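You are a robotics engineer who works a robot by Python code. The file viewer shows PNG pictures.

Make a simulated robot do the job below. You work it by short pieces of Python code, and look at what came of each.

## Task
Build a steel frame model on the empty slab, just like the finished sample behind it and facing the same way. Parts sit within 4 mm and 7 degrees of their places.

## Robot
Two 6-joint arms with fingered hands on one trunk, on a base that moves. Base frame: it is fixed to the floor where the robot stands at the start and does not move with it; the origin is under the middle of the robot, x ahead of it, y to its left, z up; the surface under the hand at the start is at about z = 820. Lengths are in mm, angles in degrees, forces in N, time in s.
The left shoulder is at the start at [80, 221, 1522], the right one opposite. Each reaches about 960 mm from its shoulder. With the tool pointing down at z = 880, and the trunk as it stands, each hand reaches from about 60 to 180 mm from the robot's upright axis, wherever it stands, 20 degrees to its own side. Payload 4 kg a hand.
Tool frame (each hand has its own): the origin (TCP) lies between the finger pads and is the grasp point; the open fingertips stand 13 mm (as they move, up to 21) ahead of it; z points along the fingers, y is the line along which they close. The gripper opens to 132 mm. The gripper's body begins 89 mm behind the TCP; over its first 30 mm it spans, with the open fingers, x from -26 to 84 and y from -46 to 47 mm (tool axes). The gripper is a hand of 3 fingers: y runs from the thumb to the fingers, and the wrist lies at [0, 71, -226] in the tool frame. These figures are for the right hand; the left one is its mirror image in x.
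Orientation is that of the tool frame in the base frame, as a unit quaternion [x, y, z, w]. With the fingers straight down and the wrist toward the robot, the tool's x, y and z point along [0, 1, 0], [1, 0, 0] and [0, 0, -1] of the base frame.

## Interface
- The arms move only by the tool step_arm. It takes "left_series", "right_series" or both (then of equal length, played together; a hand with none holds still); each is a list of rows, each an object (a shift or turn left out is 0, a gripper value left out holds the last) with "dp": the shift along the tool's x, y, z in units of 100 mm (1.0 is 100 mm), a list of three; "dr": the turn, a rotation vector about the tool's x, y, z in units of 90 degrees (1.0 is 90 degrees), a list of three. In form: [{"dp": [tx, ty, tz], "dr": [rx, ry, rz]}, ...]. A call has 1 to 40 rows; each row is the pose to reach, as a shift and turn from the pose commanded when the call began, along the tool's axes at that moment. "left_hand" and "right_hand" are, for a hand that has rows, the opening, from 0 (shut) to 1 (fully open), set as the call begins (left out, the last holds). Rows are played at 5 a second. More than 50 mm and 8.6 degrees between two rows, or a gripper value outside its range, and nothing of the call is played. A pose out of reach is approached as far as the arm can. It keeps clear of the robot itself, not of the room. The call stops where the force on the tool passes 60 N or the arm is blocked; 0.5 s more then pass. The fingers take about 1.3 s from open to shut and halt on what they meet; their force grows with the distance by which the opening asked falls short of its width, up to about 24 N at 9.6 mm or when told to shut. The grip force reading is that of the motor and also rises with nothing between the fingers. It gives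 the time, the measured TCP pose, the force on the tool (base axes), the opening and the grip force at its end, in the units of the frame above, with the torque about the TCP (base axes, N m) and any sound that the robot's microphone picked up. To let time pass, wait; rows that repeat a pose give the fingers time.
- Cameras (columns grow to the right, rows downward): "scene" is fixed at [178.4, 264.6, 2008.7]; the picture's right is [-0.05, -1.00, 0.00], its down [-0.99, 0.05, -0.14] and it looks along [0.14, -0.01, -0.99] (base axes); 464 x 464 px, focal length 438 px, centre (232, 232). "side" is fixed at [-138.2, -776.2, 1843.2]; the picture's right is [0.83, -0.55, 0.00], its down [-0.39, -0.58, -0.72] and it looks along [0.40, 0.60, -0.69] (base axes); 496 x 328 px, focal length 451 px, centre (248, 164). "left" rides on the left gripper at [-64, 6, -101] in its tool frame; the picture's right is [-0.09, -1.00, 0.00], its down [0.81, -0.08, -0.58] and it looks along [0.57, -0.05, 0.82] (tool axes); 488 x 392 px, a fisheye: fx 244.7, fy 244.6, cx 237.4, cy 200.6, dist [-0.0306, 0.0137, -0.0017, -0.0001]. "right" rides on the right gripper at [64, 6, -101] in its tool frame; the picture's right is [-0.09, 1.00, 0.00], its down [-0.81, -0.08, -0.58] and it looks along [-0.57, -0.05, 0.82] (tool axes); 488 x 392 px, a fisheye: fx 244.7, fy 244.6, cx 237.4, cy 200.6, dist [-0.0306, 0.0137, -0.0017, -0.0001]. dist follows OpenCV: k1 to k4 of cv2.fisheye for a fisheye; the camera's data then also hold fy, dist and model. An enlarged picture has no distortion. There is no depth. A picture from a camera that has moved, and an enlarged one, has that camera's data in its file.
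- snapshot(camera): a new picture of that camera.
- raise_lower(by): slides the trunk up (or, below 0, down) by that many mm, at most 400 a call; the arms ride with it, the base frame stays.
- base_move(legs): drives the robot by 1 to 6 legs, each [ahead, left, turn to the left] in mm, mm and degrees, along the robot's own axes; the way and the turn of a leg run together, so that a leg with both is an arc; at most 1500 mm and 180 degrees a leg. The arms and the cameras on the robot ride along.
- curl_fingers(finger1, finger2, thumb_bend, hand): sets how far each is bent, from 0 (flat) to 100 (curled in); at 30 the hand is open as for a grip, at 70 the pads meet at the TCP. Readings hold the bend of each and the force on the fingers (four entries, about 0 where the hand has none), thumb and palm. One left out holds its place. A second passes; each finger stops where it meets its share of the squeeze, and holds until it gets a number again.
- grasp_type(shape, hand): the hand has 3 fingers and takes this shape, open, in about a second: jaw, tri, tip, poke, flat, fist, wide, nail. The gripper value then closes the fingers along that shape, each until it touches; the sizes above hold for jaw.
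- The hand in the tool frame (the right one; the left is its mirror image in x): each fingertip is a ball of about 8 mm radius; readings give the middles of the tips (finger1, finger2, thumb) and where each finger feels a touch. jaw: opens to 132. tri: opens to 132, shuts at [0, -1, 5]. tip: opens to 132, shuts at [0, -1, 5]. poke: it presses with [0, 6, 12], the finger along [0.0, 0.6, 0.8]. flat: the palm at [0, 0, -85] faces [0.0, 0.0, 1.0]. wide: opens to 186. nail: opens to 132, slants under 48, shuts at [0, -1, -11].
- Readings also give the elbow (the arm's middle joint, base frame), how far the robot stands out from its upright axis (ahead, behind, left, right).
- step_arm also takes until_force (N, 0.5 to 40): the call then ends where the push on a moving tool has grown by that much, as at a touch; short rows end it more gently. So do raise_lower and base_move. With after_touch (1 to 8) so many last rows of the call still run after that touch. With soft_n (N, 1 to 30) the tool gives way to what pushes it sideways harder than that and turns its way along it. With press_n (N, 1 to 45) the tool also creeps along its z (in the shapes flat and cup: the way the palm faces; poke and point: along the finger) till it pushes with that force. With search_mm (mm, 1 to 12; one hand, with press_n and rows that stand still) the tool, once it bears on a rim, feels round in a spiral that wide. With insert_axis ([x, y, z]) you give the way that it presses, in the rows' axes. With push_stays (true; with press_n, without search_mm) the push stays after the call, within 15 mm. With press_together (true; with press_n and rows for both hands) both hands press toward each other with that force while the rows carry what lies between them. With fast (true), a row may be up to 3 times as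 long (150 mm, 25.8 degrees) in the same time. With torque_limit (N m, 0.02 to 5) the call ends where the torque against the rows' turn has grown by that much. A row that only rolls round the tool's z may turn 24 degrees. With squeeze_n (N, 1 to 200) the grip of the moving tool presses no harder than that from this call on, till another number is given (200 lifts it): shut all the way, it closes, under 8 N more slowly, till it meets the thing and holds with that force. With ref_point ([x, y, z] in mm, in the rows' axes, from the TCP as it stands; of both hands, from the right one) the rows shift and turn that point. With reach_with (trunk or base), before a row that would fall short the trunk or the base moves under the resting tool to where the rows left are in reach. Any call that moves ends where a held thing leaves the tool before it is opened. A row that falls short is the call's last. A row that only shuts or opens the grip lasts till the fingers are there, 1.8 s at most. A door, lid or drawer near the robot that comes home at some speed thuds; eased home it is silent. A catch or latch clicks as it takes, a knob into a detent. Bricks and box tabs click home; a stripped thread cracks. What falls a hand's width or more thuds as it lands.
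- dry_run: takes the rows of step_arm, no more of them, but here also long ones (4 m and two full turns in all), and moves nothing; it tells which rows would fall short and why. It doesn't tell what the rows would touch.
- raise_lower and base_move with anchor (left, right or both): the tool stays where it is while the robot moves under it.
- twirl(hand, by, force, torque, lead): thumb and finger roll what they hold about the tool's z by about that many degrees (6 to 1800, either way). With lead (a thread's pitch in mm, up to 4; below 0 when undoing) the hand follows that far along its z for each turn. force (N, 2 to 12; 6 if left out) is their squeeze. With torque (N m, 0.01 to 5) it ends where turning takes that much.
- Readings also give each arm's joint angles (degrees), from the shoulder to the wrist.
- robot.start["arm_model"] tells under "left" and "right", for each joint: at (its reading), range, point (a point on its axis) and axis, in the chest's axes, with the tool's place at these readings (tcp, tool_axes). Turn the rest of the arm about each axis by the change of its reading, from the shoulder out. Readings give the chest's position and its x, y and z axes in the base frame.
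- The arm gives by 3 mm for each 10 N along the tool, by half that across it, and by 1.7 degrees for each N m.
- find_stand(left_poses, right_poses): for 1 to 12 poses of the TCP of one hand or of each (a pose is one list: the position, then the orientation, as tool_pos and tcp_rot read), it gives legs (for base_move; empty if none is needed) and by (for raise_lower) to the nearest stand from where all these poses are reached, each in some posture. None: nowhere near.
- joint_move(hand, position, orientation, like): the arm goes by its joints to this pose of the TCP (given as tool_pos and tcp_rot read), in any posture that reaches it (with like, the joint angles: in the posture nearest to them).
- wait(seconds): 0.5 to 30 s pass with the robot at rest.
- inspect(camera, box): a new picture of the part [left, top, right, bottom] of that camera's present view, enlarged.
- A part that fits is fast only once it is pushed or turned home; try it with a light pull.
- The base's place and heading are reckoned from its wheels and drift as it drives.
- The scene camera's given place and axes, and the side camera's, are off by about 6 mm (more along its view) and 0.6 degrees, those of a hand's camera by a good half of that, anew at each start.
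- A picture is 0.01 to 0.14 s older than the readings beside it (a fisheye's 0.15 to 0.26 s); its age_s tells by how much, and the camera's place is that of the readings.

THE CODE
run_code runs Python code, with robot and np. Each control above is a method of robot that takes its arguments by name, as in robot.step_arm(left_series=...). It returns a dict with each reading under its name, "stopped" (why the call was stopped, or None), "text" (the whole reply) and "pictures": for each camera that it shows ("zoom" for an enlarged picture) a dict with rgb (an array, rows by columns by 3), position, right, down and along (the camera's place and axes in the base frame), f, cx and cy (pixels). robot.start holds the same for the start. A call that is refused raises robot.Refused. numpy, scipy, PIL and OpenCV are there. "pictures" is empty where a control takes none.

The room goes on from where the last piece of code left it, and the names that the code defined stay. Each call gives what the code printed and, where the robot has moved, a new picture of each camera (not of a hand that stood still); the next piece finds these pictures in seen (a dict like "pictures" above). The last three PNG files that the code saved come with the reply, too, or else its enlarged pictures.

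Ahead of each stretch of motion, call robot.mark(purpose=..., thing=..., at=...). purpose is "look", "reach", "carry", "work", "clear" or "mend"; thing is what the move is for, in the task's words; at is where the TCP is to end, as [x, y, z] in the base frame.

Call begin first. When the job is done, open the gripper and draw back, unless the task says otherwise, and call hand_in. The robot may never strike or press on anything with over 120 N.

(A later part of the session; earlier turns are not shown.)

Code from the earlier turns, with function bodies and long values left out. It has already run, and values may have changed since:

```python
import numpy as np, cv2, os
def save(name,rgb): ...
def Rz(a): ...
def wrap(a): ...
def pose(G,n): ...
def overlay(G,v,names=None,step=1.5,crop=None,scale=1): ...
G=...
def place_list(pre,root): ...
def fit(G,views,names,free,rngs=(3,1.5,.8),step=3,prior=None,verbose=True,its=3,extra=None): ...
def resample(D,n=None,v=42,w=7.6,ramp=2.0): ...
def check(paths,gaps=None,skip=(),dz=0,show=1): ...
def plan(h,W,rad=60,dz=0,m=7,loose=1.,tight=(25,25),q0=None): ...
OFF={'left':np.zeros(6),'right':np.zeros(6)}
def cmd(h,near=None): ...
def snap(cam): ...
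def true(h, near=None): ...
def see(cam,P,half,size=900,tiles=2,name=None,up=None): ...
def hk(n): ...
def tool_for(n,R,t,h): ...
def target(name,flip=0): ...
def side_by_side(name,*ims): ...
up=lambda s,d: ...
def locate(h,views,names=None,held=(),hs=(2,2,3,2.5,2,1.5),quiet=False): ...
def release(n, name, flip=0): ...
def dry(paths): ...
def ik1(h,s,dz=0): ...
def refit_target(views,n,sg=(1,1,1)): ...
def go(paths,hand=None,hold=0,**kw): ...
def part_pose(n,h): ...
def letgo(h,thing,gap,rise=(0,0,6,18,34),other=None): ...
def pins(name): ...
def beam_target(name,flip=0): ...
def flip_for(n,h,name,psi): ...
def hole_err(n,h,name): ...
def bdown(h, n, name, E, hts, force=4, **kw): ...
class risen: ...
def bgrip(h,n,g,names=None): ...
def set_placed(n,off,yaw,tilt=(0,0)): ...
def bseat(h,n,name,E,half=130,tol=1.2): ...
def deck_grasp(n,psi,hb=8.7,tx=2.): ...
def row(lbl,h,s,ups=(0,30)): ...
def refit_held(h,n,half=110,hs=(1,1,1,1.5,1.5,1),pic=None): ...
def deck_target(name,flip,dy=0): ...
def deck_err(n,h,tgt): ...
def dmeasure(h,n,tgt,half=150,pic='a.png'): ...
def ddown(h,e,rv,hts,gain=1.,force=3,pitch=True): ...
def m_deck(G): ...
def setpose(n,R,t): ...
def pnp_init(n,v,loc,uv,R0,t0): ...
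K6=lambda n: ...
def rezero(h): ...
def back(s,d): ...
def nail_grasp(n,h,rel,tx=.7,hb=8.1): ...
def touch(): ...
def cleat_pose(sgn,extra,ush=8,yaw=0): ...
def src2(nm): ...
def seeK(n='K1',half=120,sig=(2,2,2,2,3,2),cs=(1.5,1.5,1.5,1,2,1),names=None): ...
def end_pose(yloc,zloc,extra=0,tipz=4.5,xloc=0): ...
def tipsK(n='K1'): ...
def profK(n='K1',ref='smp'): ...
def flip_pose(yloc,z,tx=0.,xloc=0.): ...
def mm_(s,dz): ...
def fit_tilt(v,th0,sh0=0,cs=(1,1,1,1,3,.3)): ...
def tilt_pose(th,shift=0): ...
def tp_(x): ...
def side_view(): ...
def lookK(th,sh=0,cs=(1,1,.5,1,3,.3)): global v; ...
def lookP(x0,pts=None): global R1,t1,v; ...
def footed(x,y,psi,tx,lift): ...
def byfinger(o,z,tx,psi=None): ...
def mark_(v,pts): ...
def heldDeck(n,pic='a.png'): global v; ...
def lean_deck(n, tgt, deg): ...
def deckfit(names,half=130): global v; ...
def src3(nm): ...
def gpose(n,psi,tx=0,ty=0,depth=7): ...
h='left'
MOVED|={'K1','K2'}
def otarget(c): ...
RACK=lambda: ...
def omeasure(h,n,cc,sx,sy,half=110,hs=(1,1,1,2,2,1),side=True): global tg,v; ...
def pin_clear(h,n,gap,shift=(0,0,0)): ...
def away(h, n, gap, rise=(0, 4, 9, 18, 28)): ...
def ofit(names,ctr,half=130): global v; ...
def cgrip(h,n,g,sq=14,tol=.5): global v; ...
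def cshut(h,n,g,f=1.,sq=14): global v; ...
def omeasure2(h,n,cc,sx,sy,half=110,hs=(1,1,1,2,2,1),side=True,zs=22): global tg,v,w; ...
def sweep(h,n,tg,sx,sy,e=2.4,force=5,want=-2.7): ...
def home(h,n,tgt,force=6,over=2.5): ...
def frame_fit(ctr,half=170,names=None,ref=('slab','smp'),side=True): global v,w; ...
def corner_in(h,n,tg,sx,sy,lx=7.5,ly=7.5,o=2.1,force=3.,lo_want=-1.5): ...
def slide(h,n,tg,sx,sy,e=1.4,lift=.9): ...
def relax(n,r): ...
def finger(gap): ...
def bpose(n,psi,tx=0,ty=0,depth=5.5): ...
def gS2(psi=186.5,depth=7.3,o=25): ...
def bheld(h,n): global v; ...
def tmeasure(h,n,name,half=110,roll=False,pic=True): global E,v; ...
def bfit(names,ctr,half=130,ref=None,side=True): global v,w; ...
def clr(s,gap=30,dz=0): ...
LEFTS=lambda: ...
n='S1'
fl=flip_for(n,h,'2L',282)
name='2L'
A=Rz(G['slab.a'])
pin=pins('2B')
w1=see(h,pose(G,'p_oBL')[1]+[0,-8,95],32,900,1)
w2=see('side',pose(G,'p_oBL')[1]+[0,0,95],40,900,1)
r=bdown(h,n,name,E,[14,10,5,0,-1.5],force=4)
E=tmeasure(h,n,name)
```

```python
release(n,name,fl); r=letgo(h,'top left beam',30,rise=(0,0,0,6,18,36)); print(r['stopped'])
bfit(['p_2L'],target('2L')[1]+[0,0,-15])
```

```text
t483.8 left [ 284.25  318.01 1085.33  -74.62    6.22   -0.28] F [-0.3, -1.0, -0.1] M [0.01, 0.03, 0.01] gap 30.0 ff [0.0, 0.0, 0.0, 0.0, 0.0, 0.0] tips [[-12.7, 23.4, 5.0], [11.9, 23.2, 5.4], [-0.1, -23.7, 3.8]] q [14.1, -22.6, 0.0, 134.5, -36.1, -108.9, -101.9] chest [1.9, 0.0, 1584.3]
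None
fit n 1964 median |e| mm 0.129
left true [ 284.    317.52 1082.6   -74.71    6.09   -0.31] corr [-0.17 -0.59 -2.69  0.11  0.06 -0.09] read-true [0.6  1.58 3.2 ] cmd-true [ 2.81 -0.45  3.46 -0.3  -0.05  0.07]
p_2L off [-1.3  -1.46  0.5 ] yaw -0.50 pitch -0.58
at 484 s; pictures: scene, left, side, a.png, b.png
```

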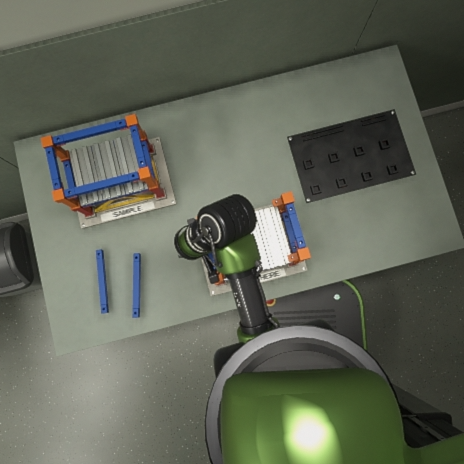

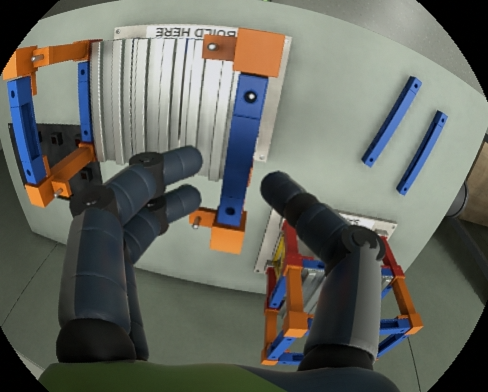

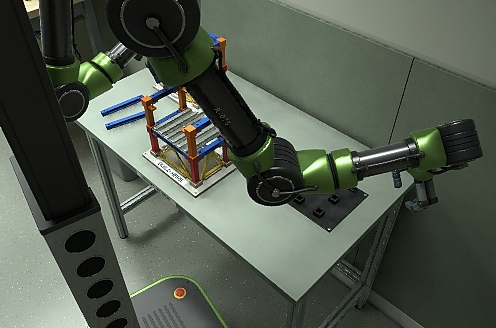

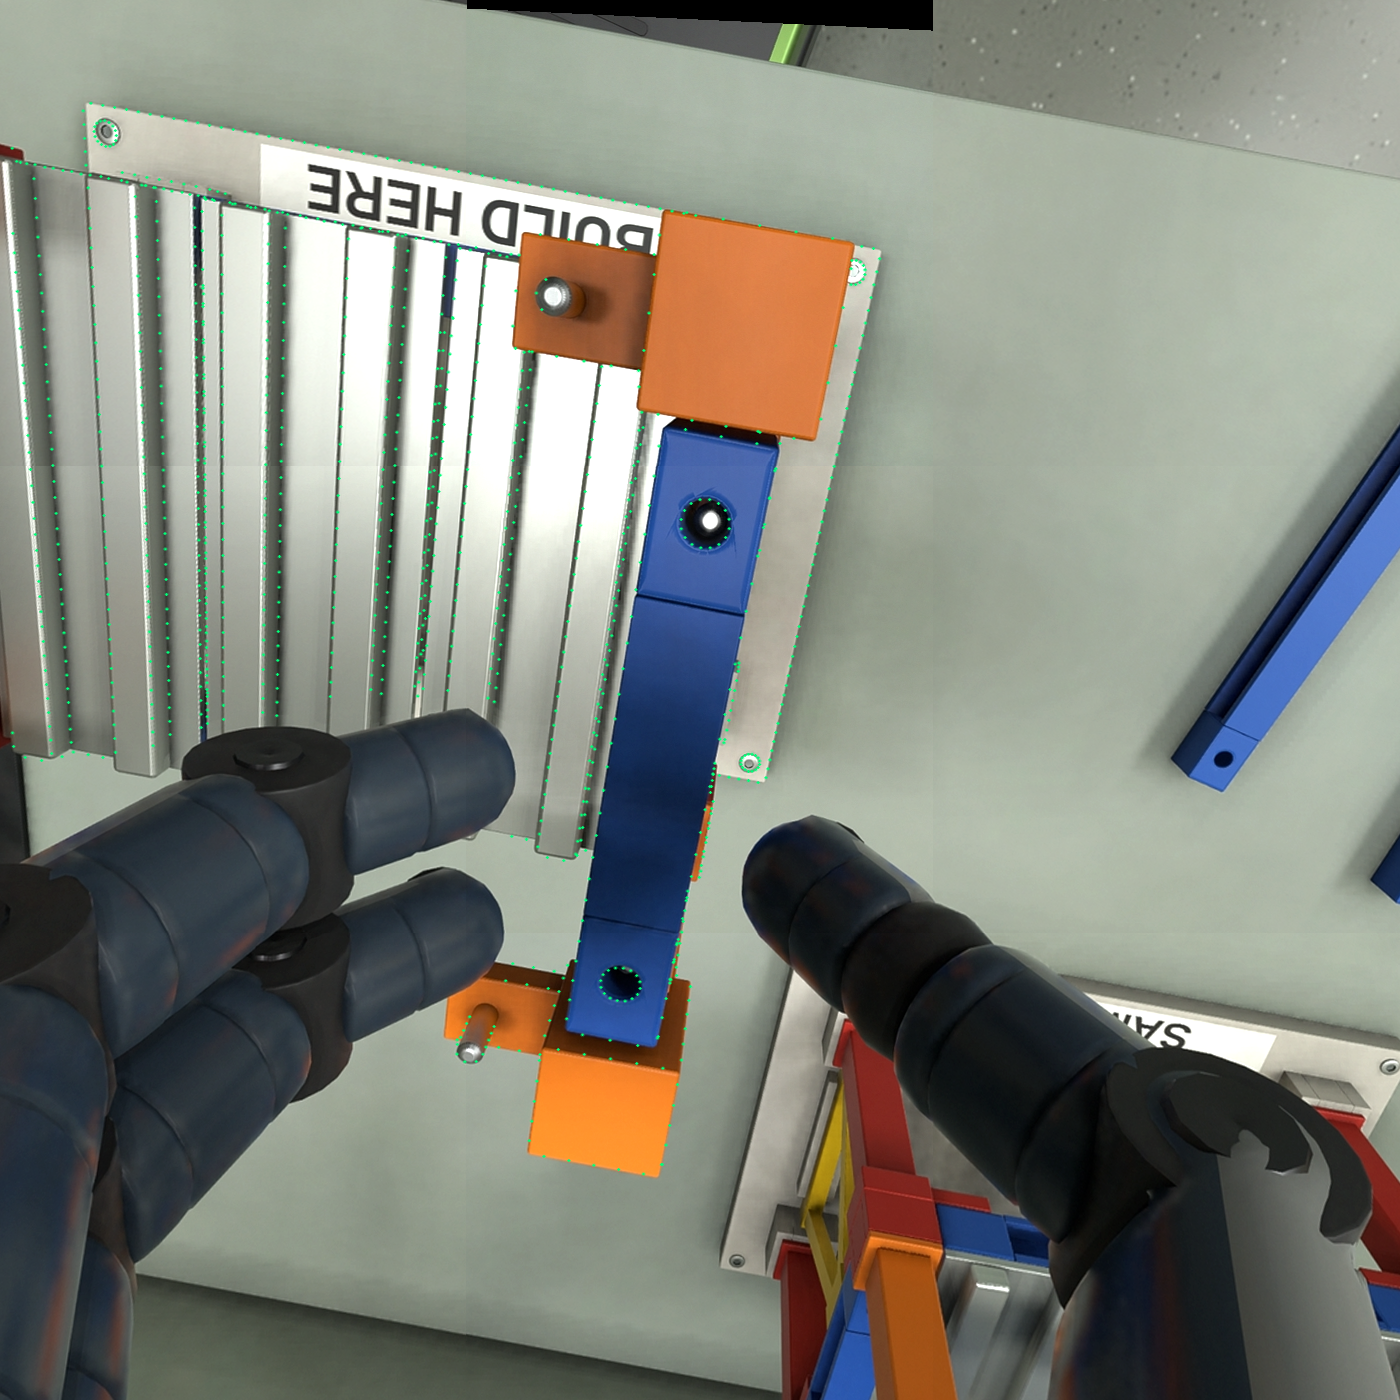

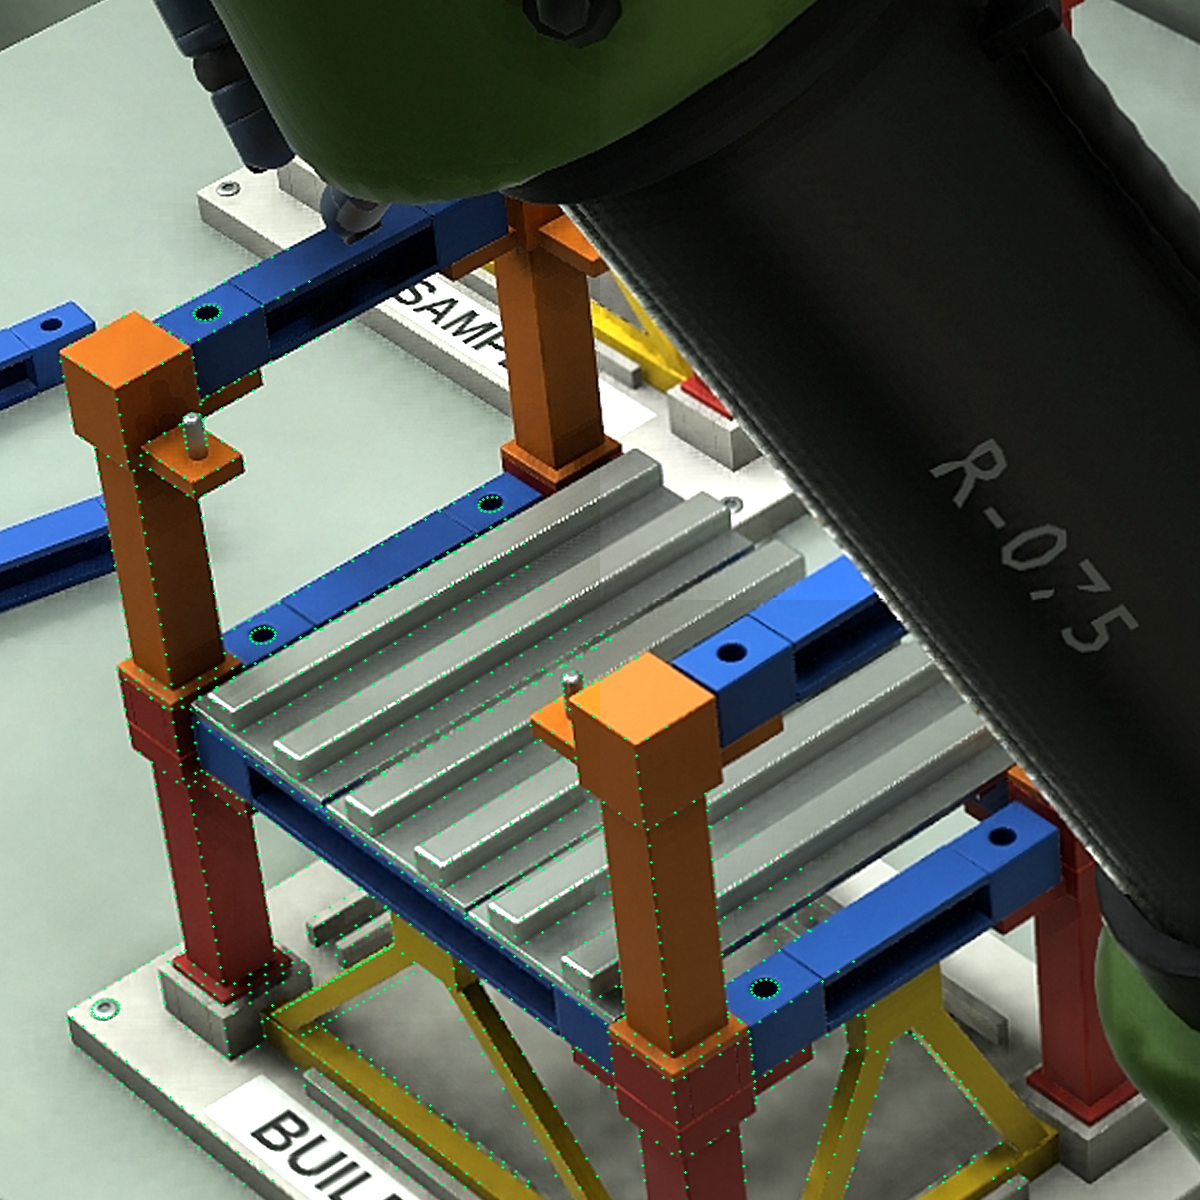

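```python
src2('refit_target'); src2('LEFTS'); print(LEFTS(), MOVED)
for n_ in ('L1','L2'): print(n_,pose(G,n_)[1],G[n_+'.a'])
print(true(h,285),cmd(h,285))
n='L2'
for ps in (268,):
  for tx in (0,2,5):
    g=bpose(n,G[n+'.a']+270,tx); print(tx,g,ik1(h,g)); check({h:np.array([up(g,30),g])},{h:30},skip=[n],show=1)
```

```text
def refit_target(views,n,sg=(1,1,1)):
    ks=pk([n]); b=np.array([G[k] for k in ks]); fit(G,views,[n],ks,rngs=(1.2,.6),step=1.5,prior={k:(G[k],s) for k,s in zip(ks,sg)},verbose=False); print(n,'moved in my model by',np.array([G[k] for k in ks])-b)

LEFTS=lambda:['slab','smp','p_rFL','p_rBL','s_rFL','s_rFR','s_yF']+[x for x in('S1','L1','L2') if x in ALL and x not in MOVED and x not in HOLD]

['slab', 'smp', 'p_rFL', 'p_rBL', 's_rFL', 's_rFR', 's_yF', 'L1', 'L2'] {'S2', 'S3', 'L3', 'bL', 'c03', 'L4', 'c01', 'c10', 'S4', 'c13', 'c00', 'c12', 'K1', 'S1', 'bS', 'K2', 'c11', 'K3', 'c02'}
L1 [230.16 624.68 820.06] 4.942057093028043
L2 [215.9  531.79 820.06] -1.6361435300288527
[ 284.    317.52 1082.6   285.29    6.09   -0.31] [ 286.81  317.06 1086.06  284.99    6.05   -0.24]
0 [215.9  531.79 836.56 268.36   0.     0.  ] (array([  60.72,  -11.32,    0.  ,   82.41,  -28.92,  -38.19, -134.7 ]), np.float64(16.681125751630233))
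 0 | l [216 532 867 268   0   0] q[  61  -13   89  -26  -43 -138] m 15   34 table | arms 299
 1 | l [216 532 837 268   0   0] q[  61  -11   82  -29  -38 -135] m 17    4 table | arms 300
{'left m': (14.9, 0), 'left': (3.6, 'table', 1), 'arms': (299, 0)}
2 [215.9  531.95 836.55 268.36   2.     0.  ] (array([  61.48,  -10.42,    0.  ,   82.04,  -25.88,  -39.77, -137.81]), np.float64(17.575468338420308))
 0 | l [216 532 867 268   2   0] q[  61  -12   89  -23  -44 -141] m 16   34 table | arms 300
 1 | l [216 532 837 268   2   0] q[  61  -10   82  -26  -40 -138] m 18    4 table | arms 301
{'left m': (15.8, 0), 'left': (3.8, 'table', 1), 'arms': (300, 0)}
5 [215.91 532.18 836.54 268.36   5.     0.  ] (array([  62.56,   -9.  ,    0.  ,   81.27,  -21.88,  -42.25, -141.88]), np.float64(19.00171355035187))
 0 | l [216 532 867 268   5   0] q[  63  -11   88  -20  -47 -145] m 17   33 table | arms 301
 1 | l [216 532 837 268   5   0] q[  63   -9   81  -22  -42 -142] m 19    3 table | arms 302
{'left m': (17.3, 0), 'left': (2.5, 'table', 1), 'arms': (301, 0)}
at 484 s; pictures: none, as the robot has not moved
```

```python
g=bpose(n,G[n+'.a']+270,2); t0=true(h,285)
W=[t0,np.array([280,360,1095,284,5,0.]),np.array([245,490,1040,275,3,0.]),up(g,90),up(g,30)]
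D=plan(h,W); P=resample(D,ramp=2.5); print(len(P)); check({h:P},{h:30},skip=[n],show=1)
for nm in ('2B','2F'):
    tt=target(nm)[1]
    for tx in (3,5.5):
        for dz in (0,28,40):
            s=np.array([tt[0],tt[1],1048+dz,192.2,tx,0]); q,m=ik1(h,s); print(nm,tx,dz,np.round(q),round(m,1))
```

```text
12
 0 | l [ 283  325 1085  285    6    0] q[  15  -22  134  -36 -109 -103] m  6   22 p_2L | arms 301
 1 | l [ 280  347 1088  284    5    0] q[  20  -21  134  -36 -105 -108] m  7   23 p_2L | arms 300
 2 | l [ 273  383 1083  282    5    0] q[  28  -21  133  -34  -99 -116] m  7   35 p_2L | arms 299
 3 | l [ 265  418 1071  280    4    0] q[  36  -20  130  -32  -92 -123] m  8   55 p_2L | arms 298
 4 | l [ 255  451 1055  278    4    0] q[  43  -19  126  -29  -85 -129] m  9   80 p_2L | arms 297
 5 | l [ 246  481 1033  275    3    0] q[  50  -17  122  -26  -78 -135] m 11  101 p_2L | arms 297
 6 | l [ 236  502 1003  273    3    0] q[  54  -17  116  -24  -70 -139] m 11  117 p_oFL | arms 297
 7 | l [227 516 969 271   2   0] q[  58  -16  110  -22  -63 -142] m 12   99 p_oFL | arms 297
 8 | l [220 526 933 269   2   0] q[  60  -15  103  -21  -56 -144] m 13   80 p_oFL | arms 298
 9 | l [217 531 897 269   2   0] q[  61  -14   96  -22  -49 -143] m 14   62 p_oFL | arms 299
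10 | l [216 532 874 268   2   0] q[  61  -13   91  -23  -46 -142] m 15   41 table | arms 299
11 | l [216 532 867 268   2   0] q[  61  -12   89  -23  -44 -141] m 16   34 table | arms 300
{'left m': (5.9, 0), 'left': (22.1, 'p_2L', 0), 'arms': (297, 4)}
2B 3 0 [   1.  -23.    0.  128.   -7.  -69. -168.] 4.1
2B 3 28 [   1.  -22.    0.  132.   -7.  -74. -169.] 3.4
2B 3 40 [   1.  -21.    0.  134.   -7.  -76. -169.] 3.1
2B 5.5 0 [   1.  -21.    0.  127.   -7.  -72. -169.] 3.3
2B 5.5 28 [   1.  -20.    0.  131.   -6.  -77. -169.] 2.7
2B 5.5 40 [   1.  -19.    0.  133.   -6.  -80. -170.] 2.4
2F 3 0 [ -14.  -45.    0.  139.  -17.  -61. -150.] 8.2
2F 3 28 [ -14.  -45.    0.  143.  -17.  -66. -152.] 3.5
2F 3 40 [ -14.  -45.    0.  145.  -16.  -68. -152.] 1.6
2F 5.5 0 [ -12.  -43.    0.  139.  -15.  -64. -154.] 8.4
2F 5.5 28 [ -12.  -43.    0.  143.  -14.  -69. -155.] 3.7
2F 5.5 40 [ -12.  -43.    0.  145.  -14.  -71. -155.] 1.8
at 484 s; pictures: none, as the robot has not moved
```

```python
o0=cmd(h,285)-t0; o1=np.array([3,0,2.5,-.2,0,0])
Pc=np.array([p+o0+(o1-o0)*(i+1)/len(P) for i,p in enumerate(P)])
if dry({h:Pc}):
    robot.mark(purpose='reach',thing='top back beam',at=[float(x) for x in g[:3]])
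    r=go({h:Pc},hold=2)
    v=see(h,pose(G,n)[1],170,1400,3); locate(h,[v],names=LEFTS()); refit_target([v],n); save('a.png',overlay(G,v,LEFTS(),step=4))
    g=bpose(n,G[n+'.a']+270,2); print(g,true(h,268),OFF[h])
```

```text
['every row is in reach']
t486.9 left [212.4  531.45 867.16 -91.59   2.14  -0.08] F [0.0, 0.1, -0.8] M [0.0, -0.02, -0.02] gap 30.0 ff [0.0, 0.1, 0.0, 0.0, 0.0, 0.1] tips [[-12.7, 23.4, 5.0], [11.9, 23.2, 5.4], [-0.1, -23.7, 3.8]] q [62.3, -12.4, 0.0, 89.2, -22.8, -44.1, -142.1] chest [1.9, 0.4, 1584.3]
fit n 1141 median |e| mm 0.178
left true [214.1  530.81 868.3  -91.69   2.21  -0.05] corr [ 1.65 -0.39  1.11 -0.08 -0.02 -0.1 ] read-true [-0.3   0.59 -0.4 ] cmd-true [ 4.81  1.14  0.75 -0.14 -0.21  0.05]
L2 moved in my model by [-0.05 -0.02 -0.04]
[215.85 531.93 836.55 268.33   2.     0.  ] [214.1  530.81 868.3  268.31   2.21  -0.05] [ 4.81  1.14  0.75 -0.14 -0.21  0.05]
at 487 s; pictures: scene, left, side, a.png
```

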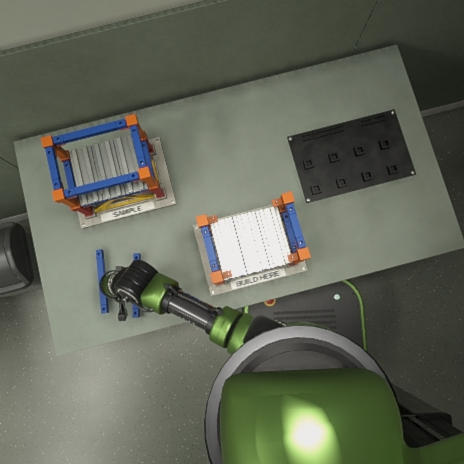

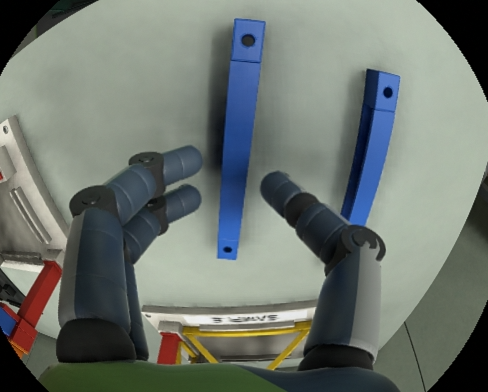

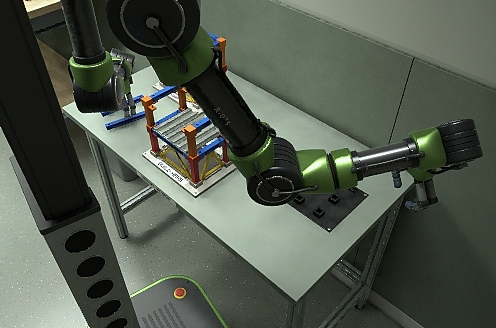

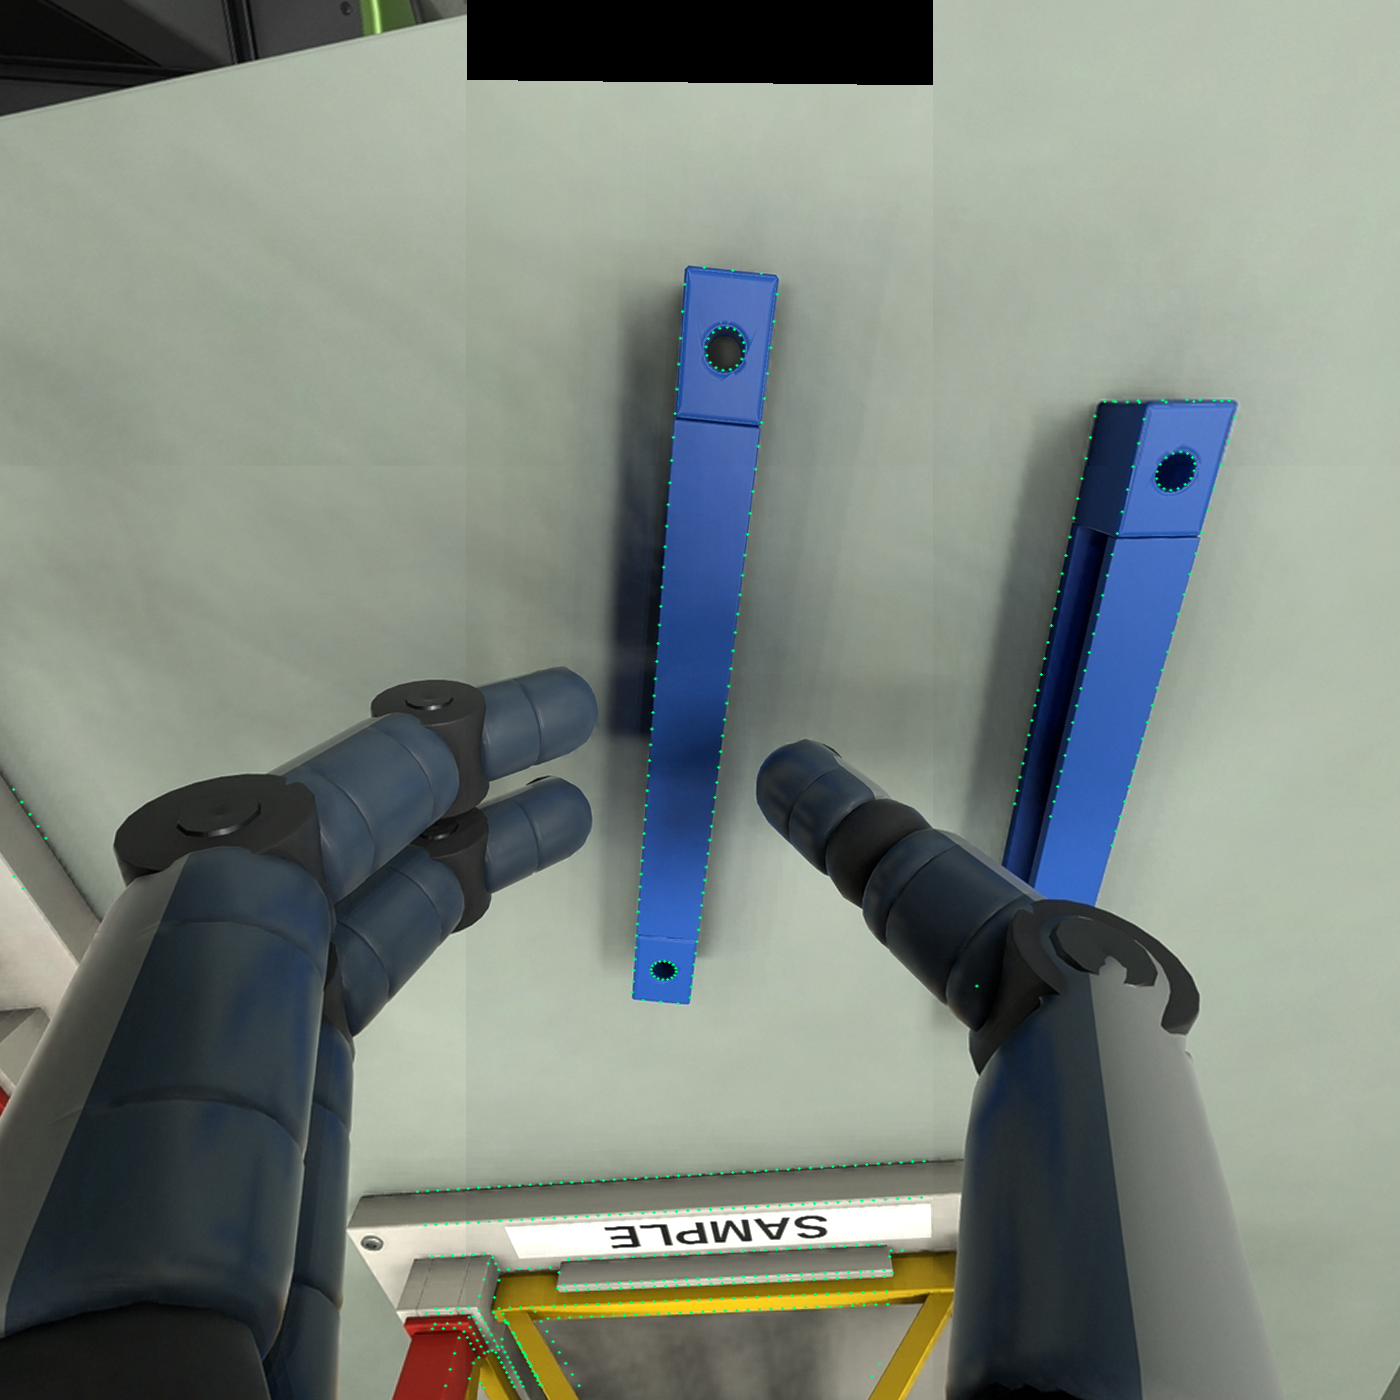

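```python
ok=bgrip(h,n,g,names=LEFTS()); print(ok)
```

```text
{'left m': (15.7, 0), 'left': (3.8, 'table', 4), 'arms': (300, 0)}
t488.4 left [215.09 535.12 837.69 -91.57   2.22  -0.14] F [0.3, 0.6, -0.5] M [0.0, 0.01, 0.01] gap 30.0 ff [0.0, 0.0, 0.0, 0.1, 0.1, 0.0] tips [[-12.7, 23.4, 5.0], [11.9, 23.2, 5.4], [-0.1, -23.7, 3.8]] q [62.1, -10.0, 0.0, 81.4, -25.3, -39.4, -138.8] chest [2.0, 0.6, 1584.3]
fit n 761 median |e| mm 0.107
left true [216.55 533.45 837.76 -91.66   2.23  -0.04] corr [ 1.29 -1.56 -0.03 -0.01 -0.1  -0.08] read-true [-0.35  1.05 -0.76] cmd-true [ 4.11 -0.39 -0.46 -0.15 -0.45  0.09]
tool off by (tool axes) [ 0.65 -1.5  -1.26] [ 0.01  0.23 -0.04]
t490.3 left [215.21 535.39 837.5  -91.56   2.19  -0.13] F [0.2, -1.1, 0.8] M [0.0, 0.02, 0.01] gap 9.9 ff [7.4, 6.5, 0.0, 0.1, 13.8, 0.0] tips [[-11.8, 12.3, 5.4], [11.8, 13.7, 3.6], [-0.2, -9.1, 3.6]] q [62.2, -9.9, 0.0, 81.4, -25.3, -39.3, -138.7] chest [3.3, 0.1, 1586.1]
fit n 538 median |e| mm 0.177
left true [216.35 533.83 837.32 -91.6    2.18  -0.1 ] corr [ 1.08 -1.54 -0.22  0.01 -0.03 -0.03] read-true [-0.15  0.97 -0.52] cmd-true [ 4.31 -0.77 -0.01 -0.22 -0.39  0.14]
in hand [-0.41  1.42 17.32]
fit n 382 median |e| mm 0.039
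L2 held [-0.22  1.23 12.82  3.84  0.91  2.14] sd [0.06 0.04 0.16 0.13 0.15 0.02]
True
at 490 s; pictures: scene, left, side, b.png
```

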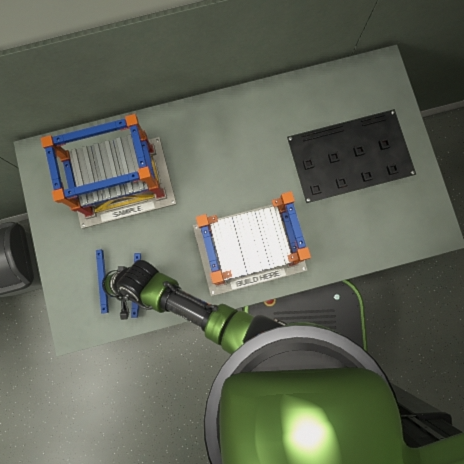

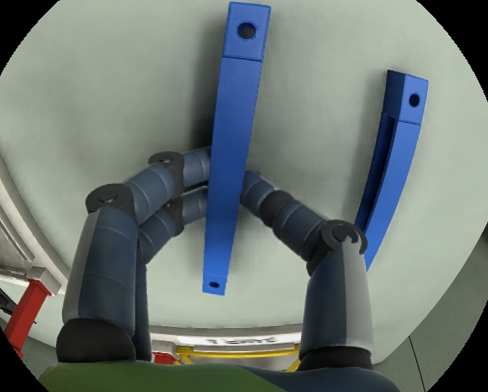

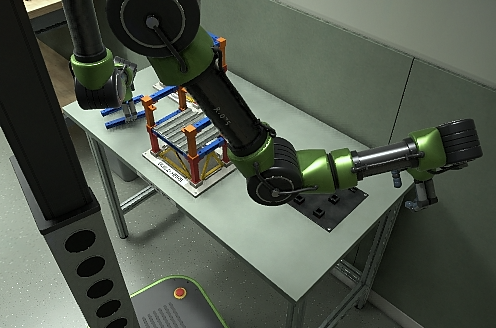

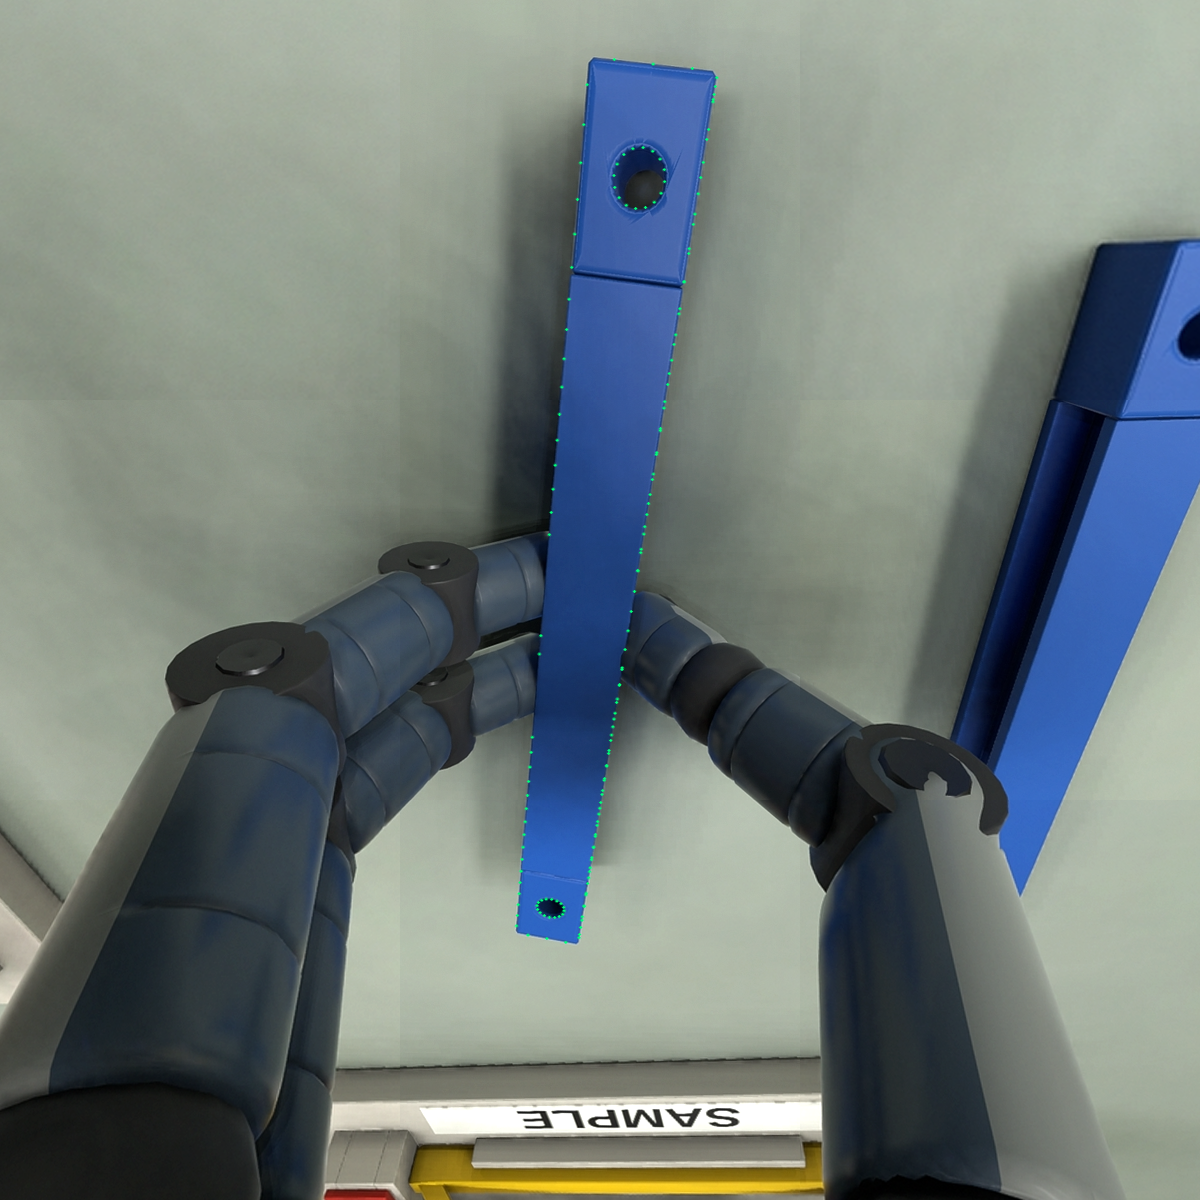

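```python
name='2B'; ks=hk(n)
for k,val in zip(ks,(-.22,1.23,12.8,4.,.9,2.14)): G[k]=val
fl=flip_for(n,h,name,192); sT=tool_for(n,*beam_target(name,fl),h); print(fl,sT)
robot.mark(purpose='carry',thing='top back beam',at=[float(x) for x in sT[:3]])
c=cmd(h,268); go({h:np.array([up(c,3),up(c,9),up(c,20)])})
bheld(h,n); bheld(h,n)
```

```text
180 [ 368.75  235.04 1047.96 -164.79    3.98   -0.98]
t491.4 left [215.1  533.21 856.29 -91.58   2.11   0.04] F [0.5, 0.0, -1.0] M [-0.02, -0.01, -0.01] gap 9.2 ff [7.6, 6.8, 0.0, 0.1, 14.0, 0.0] tips [[-12.6, 12.9, 4.7], [11.8, 13.7, 3.6], [-0.2, -9.1, 3.6]] q [62.0, -11.4, 0.0, 86.0, -23.9, -42.2, -140.5] chest [3.2, -0.2, 1586.1]
L2 roll more by 0.25 dx 0.4 score 10.1 median 3.5 n 24
held [-0.35  1.62 13.02  4.25  1.11  2.17]
L2 roll more by 0.0 dx 0.4 score 10.0 median 3.5 n 24
held [-0.37  1.62 13.07  4.25  1.17  2.17]
at 491 s; pictures: scene, left, side, a.png
```

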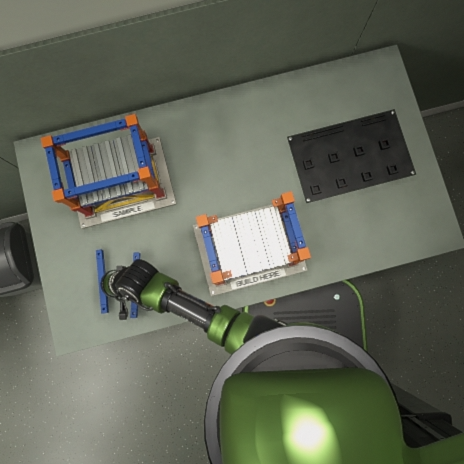

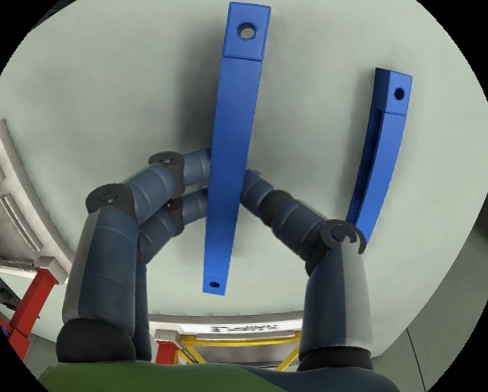

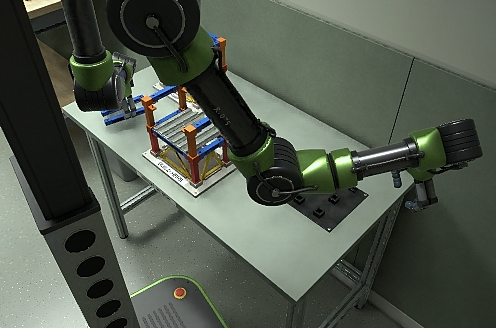

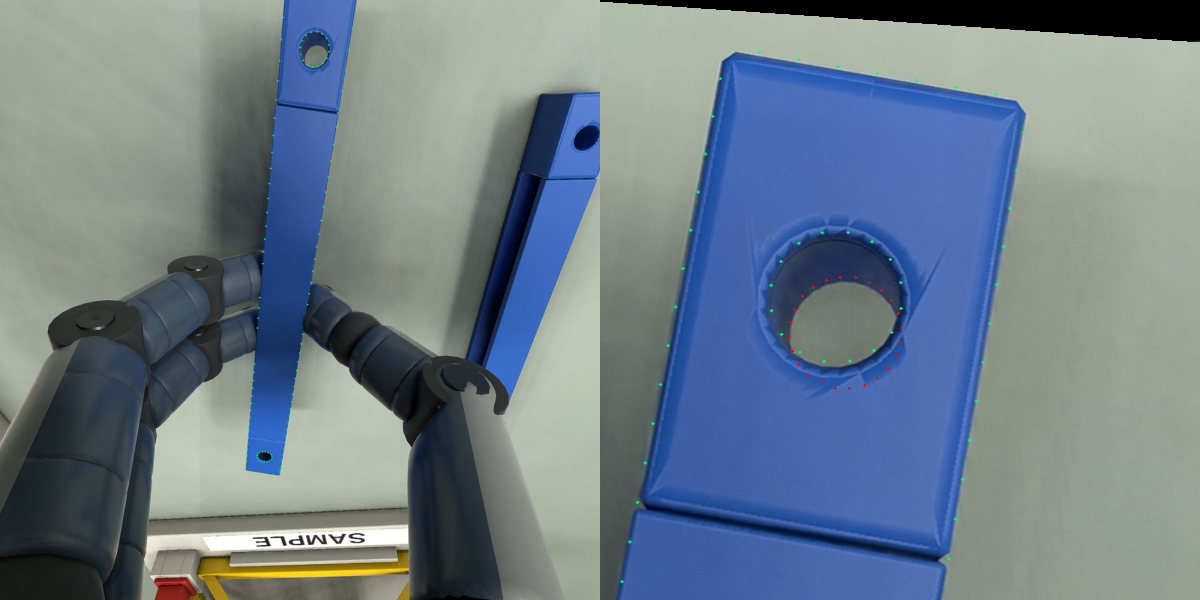

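```python
def lheld(h,n,half=150):
    global v
    R,t=part_pose(n,h); eye=np.array(snap(h)['position']); x0=G['dL']*np.sign((R.T@(eye-t))[0])
    v=see(h,t+R@[x0*.35,0,12],half,1500,3); ks=hk(n); pr={k:(G[k],s_) for k,s_ in zip(ks,(1,1,1,.02,1,1))}
    sd=fit(G,[v],[n],ks,rngs=(1,.6,.5),step=1.2,prior=pr,verbose=False); print('held',np.array([G[k] for k in ks]),np.array([sd[k] for k in ks]))
lheld(h,n,120); save('a.png',overlay(G,v,[n],step=3))
fl=flip_for(n,h,name,192); sT=tool_for(n,*beam_target(name,fl),h); sT[3]=195+wrap(sT[3]-195); hT=up(sT,30); print(fl,sT)
t0=true(h,268); c0=cmd(h,268)
W=[t0,np.array([220,525,960,262,3,0.]),np.array([250,480,1085,245,3,0.]),np.array([320,360,1108,218,3,-.5]),np.array([365,250,1100,197,sT[4],sT[5]]),up(hT,8),hT]
D=plan(h,W); P=resample(D,ramp=2.5); print(len(P)); check({h:P},{h:9},skip=[n],show=1)
```

```text
held [-0.22  1.63 13.15  4.25  1.14  2.17] [0.06 0.02 0.15 0.02 0.14 0.02]
180 [ 369.22  235.11 1048.26  195.26    4.23   -1.23]
16
 0 | l [216 533 864 268   2   0] q[  62  -12   88  -23  -44 -142] m 16   32 table held   29 table | arms 300
 1 | l [217 531 888 267   2   0] q[  62  -13   93  -20  -47 -146] m 15   56 table held   53 table | arms 299
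 2 | l [219 526 926 264   3   0] q[  62  -15  101  -17  -52 -151] m 13   78 p_oFL held   91 table | arms 298
 3 | l [223 519 965 261   3   0] q[  61  -16  109  -15  -58 -155] m 12   99 p_oFL held  130 table | arms 296
 4 | l [ 231  509 1002  258    2    0] q[  59  -18  116  -13  -64 -159] m 10  121 p_oFL held  131 s_2F | arms 295
 5 | l [ 242  494 1038  254    2   -1] q[  55  -18  123  -13  -69 -161] m 10  119 p_2L held  116 p_oBL | arms 295
 6 | l [ 258  474 1068  249    2   -1] q[  51  -19  128  -12  -73 -163] m  9  108 p_2L held   87 p_oBL | arms 295
 7 | l [ 276  445 1089  242    2   -1] q[  45  -20  132  -12  -77 -164] m  8   90 p_2L held   52 p_oBL | arms 296
 8 | l [ 293  412 1099  235    4   -2] q[  37  -20  135  -12  -80 -164] m  8   67 p_oBL held   31 p_oBL | arms 297
 9 | l [ 308  379 1104  228    4   -2] q[  30  -21  136  -12  -82 -165] m  7   46 p_oBL held   35 p_oBL | arms 298
10 | l [ 323  347 1106  221    5   -2] q[  23  -21  137  -12  -83 -165] m  7   40 p_oBL held   37 p_oBL | arms 300
11 | l [ 337  316 1106  214    5   -2] q[  15  -21  137  -12  -83 -165] m  7   38 p_oBL held   38 p_oBL | arms 301
12 | l [ 350  284 1104  206    5   -2] q[   9  -20  136  -11  -83 -165] m  7   46 p_oBL held   36 p_oBL | arms 302
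13 | l [ 362  255 1099  200    4   -1] q[   3  -20  135  -11  -81 -165] m  7   56 p_oBL held   30 p_oBL | arms 302
14 | l [ 369  238 1086  196    4   -1] q[   0  -20  133  -11  -78 -165] m  7   59 p_oBL held   17 p_oBL | arms 302
15 | l [ 369  235 1078  195    4   -1] q[  -1  -20  131  -11  -77 -165] m  7   56 p_oBR held   10 p_oBR | arms 302
{'left m': (6.8, 13), 'left': (31.8, 'table', 0), 'arms': (295, 4)}
at 491 s; pictures: a.png
```

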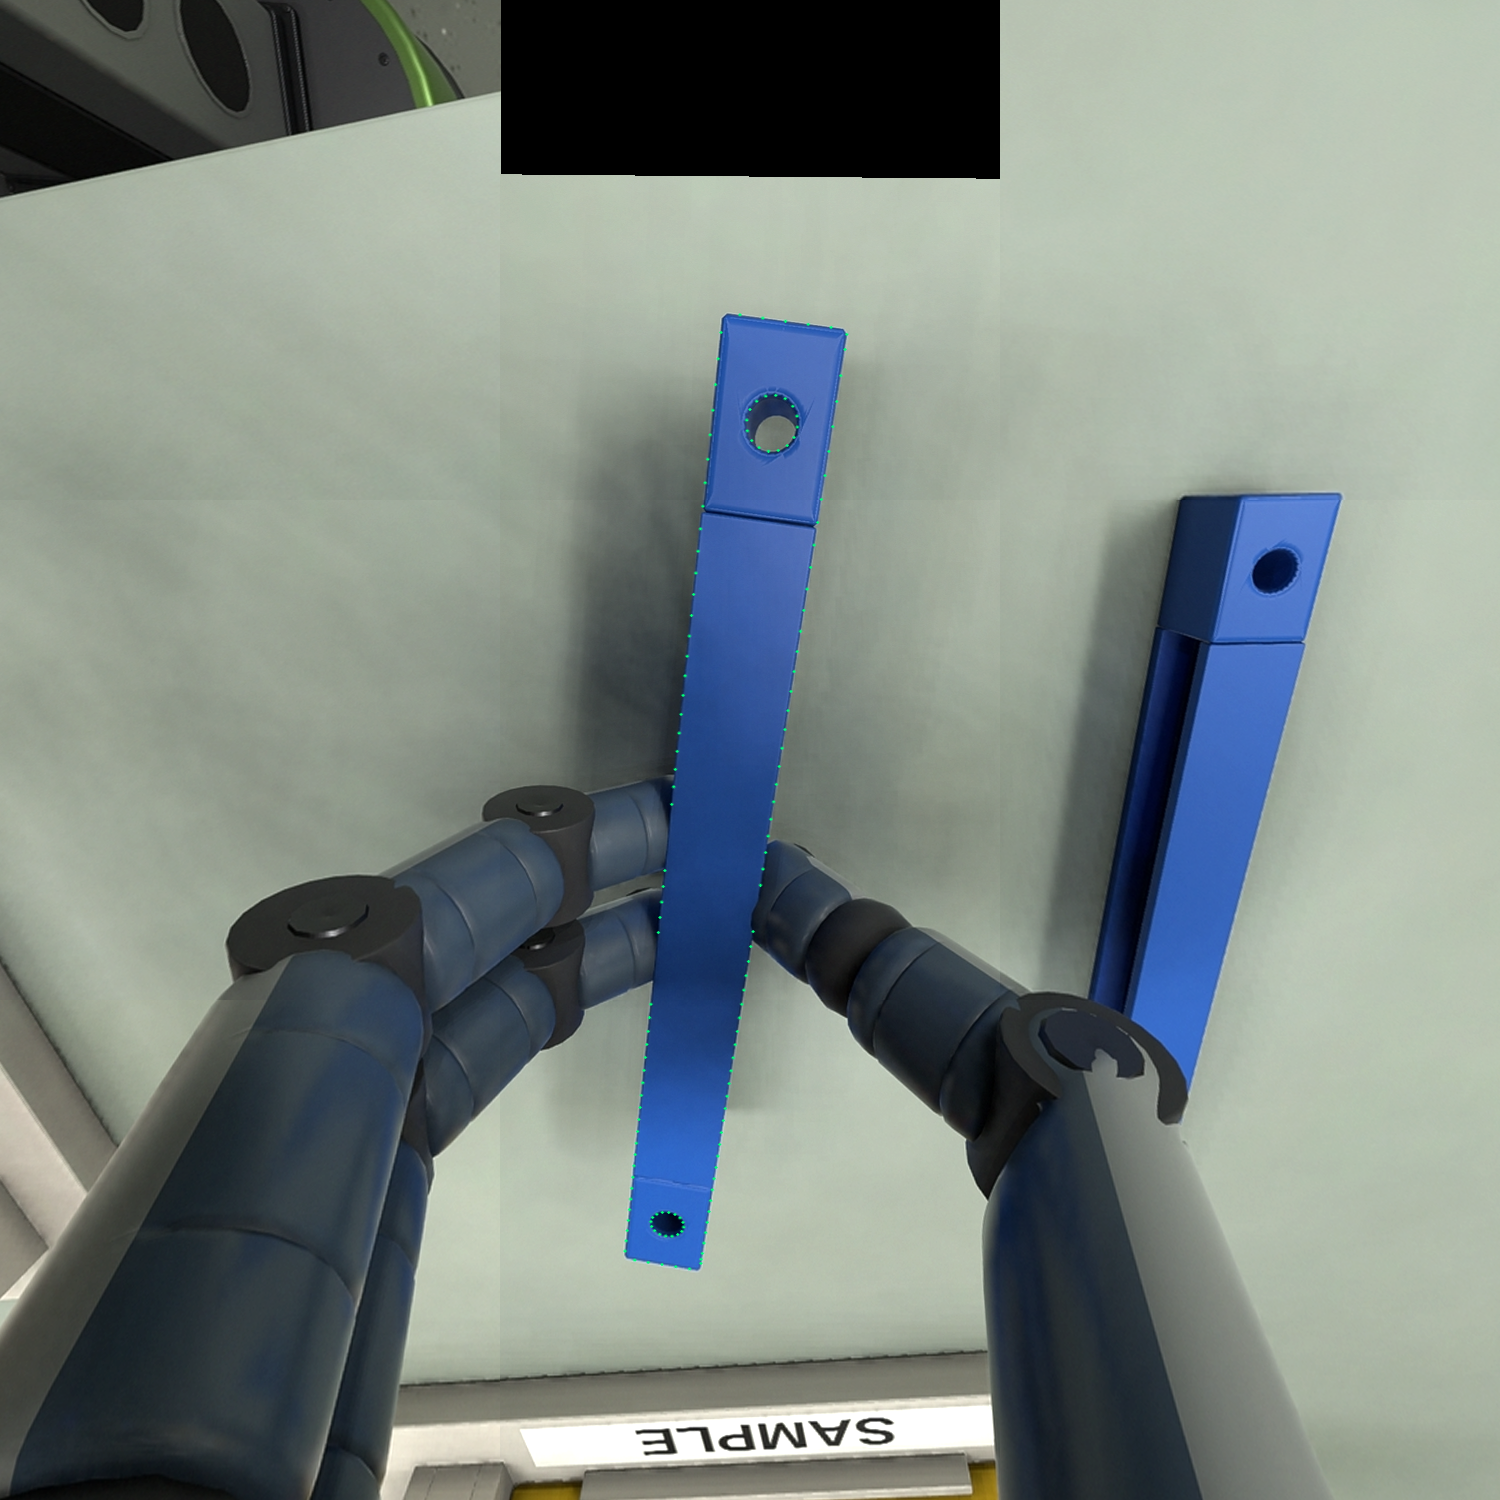

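```python
o0=c0-t0; o1=np.array([3,0,3,-.2,0,0])
Pc=np.array([p+o0+(o1-o0)*(i+1)/len(P) for i,p in enumerate(P)])
if dry({h:Pc}):
    r=go({h:Pc},hold=2); E=tmeasure(h,n,name,half=150)
```

```text
['every row is in reach']
t495.3 left [ 366.19  235.92 1080.39 -164.73    4.51   -1.05] F [-0.3, 0.5, -1.2] M [0.03, 0.02, -0.01] gap 8.5 ff [8.6, 8.3, 0.0, 0.0, 16.8, 0.0] tips [[-11.7, 12.2, 5.4], [11.8, 13.7, 3.6], [0.2, -10.4, 3.7]] q [-0.7, -20.8, 0.0, 132.1, -10.3, -77.1, -165.2] chest [3.1, -0.7, 1585.6]
fit n 1967 median |e| mm 0.174
left true [ 366.3   234.54 1079.59 -164.8     4.57   -1.2 ] corr [ 0.37 -1.58 -0.64  0.13  0.1  -0.09] read-true [1.6  1.06 0.61] cmd-true [ 5.93  0.57  1.67 -0.14 -0.34 -0.03]
p_oBL moved in my model by [0.81 0.41 0.07]
p_oBR moved in my model by [-0.55  0.46 -0.23]
held [-0.08  0.82 13.    4.25  1.25  1.74]
hole bottoms vs pins (slab axes, height over the seat) [-1.4  -1.07 31.59] [-3.64  0.18 31.26] lean [0.33 0.14]
at 495 s; pictures: scene, left, side, a.png
```

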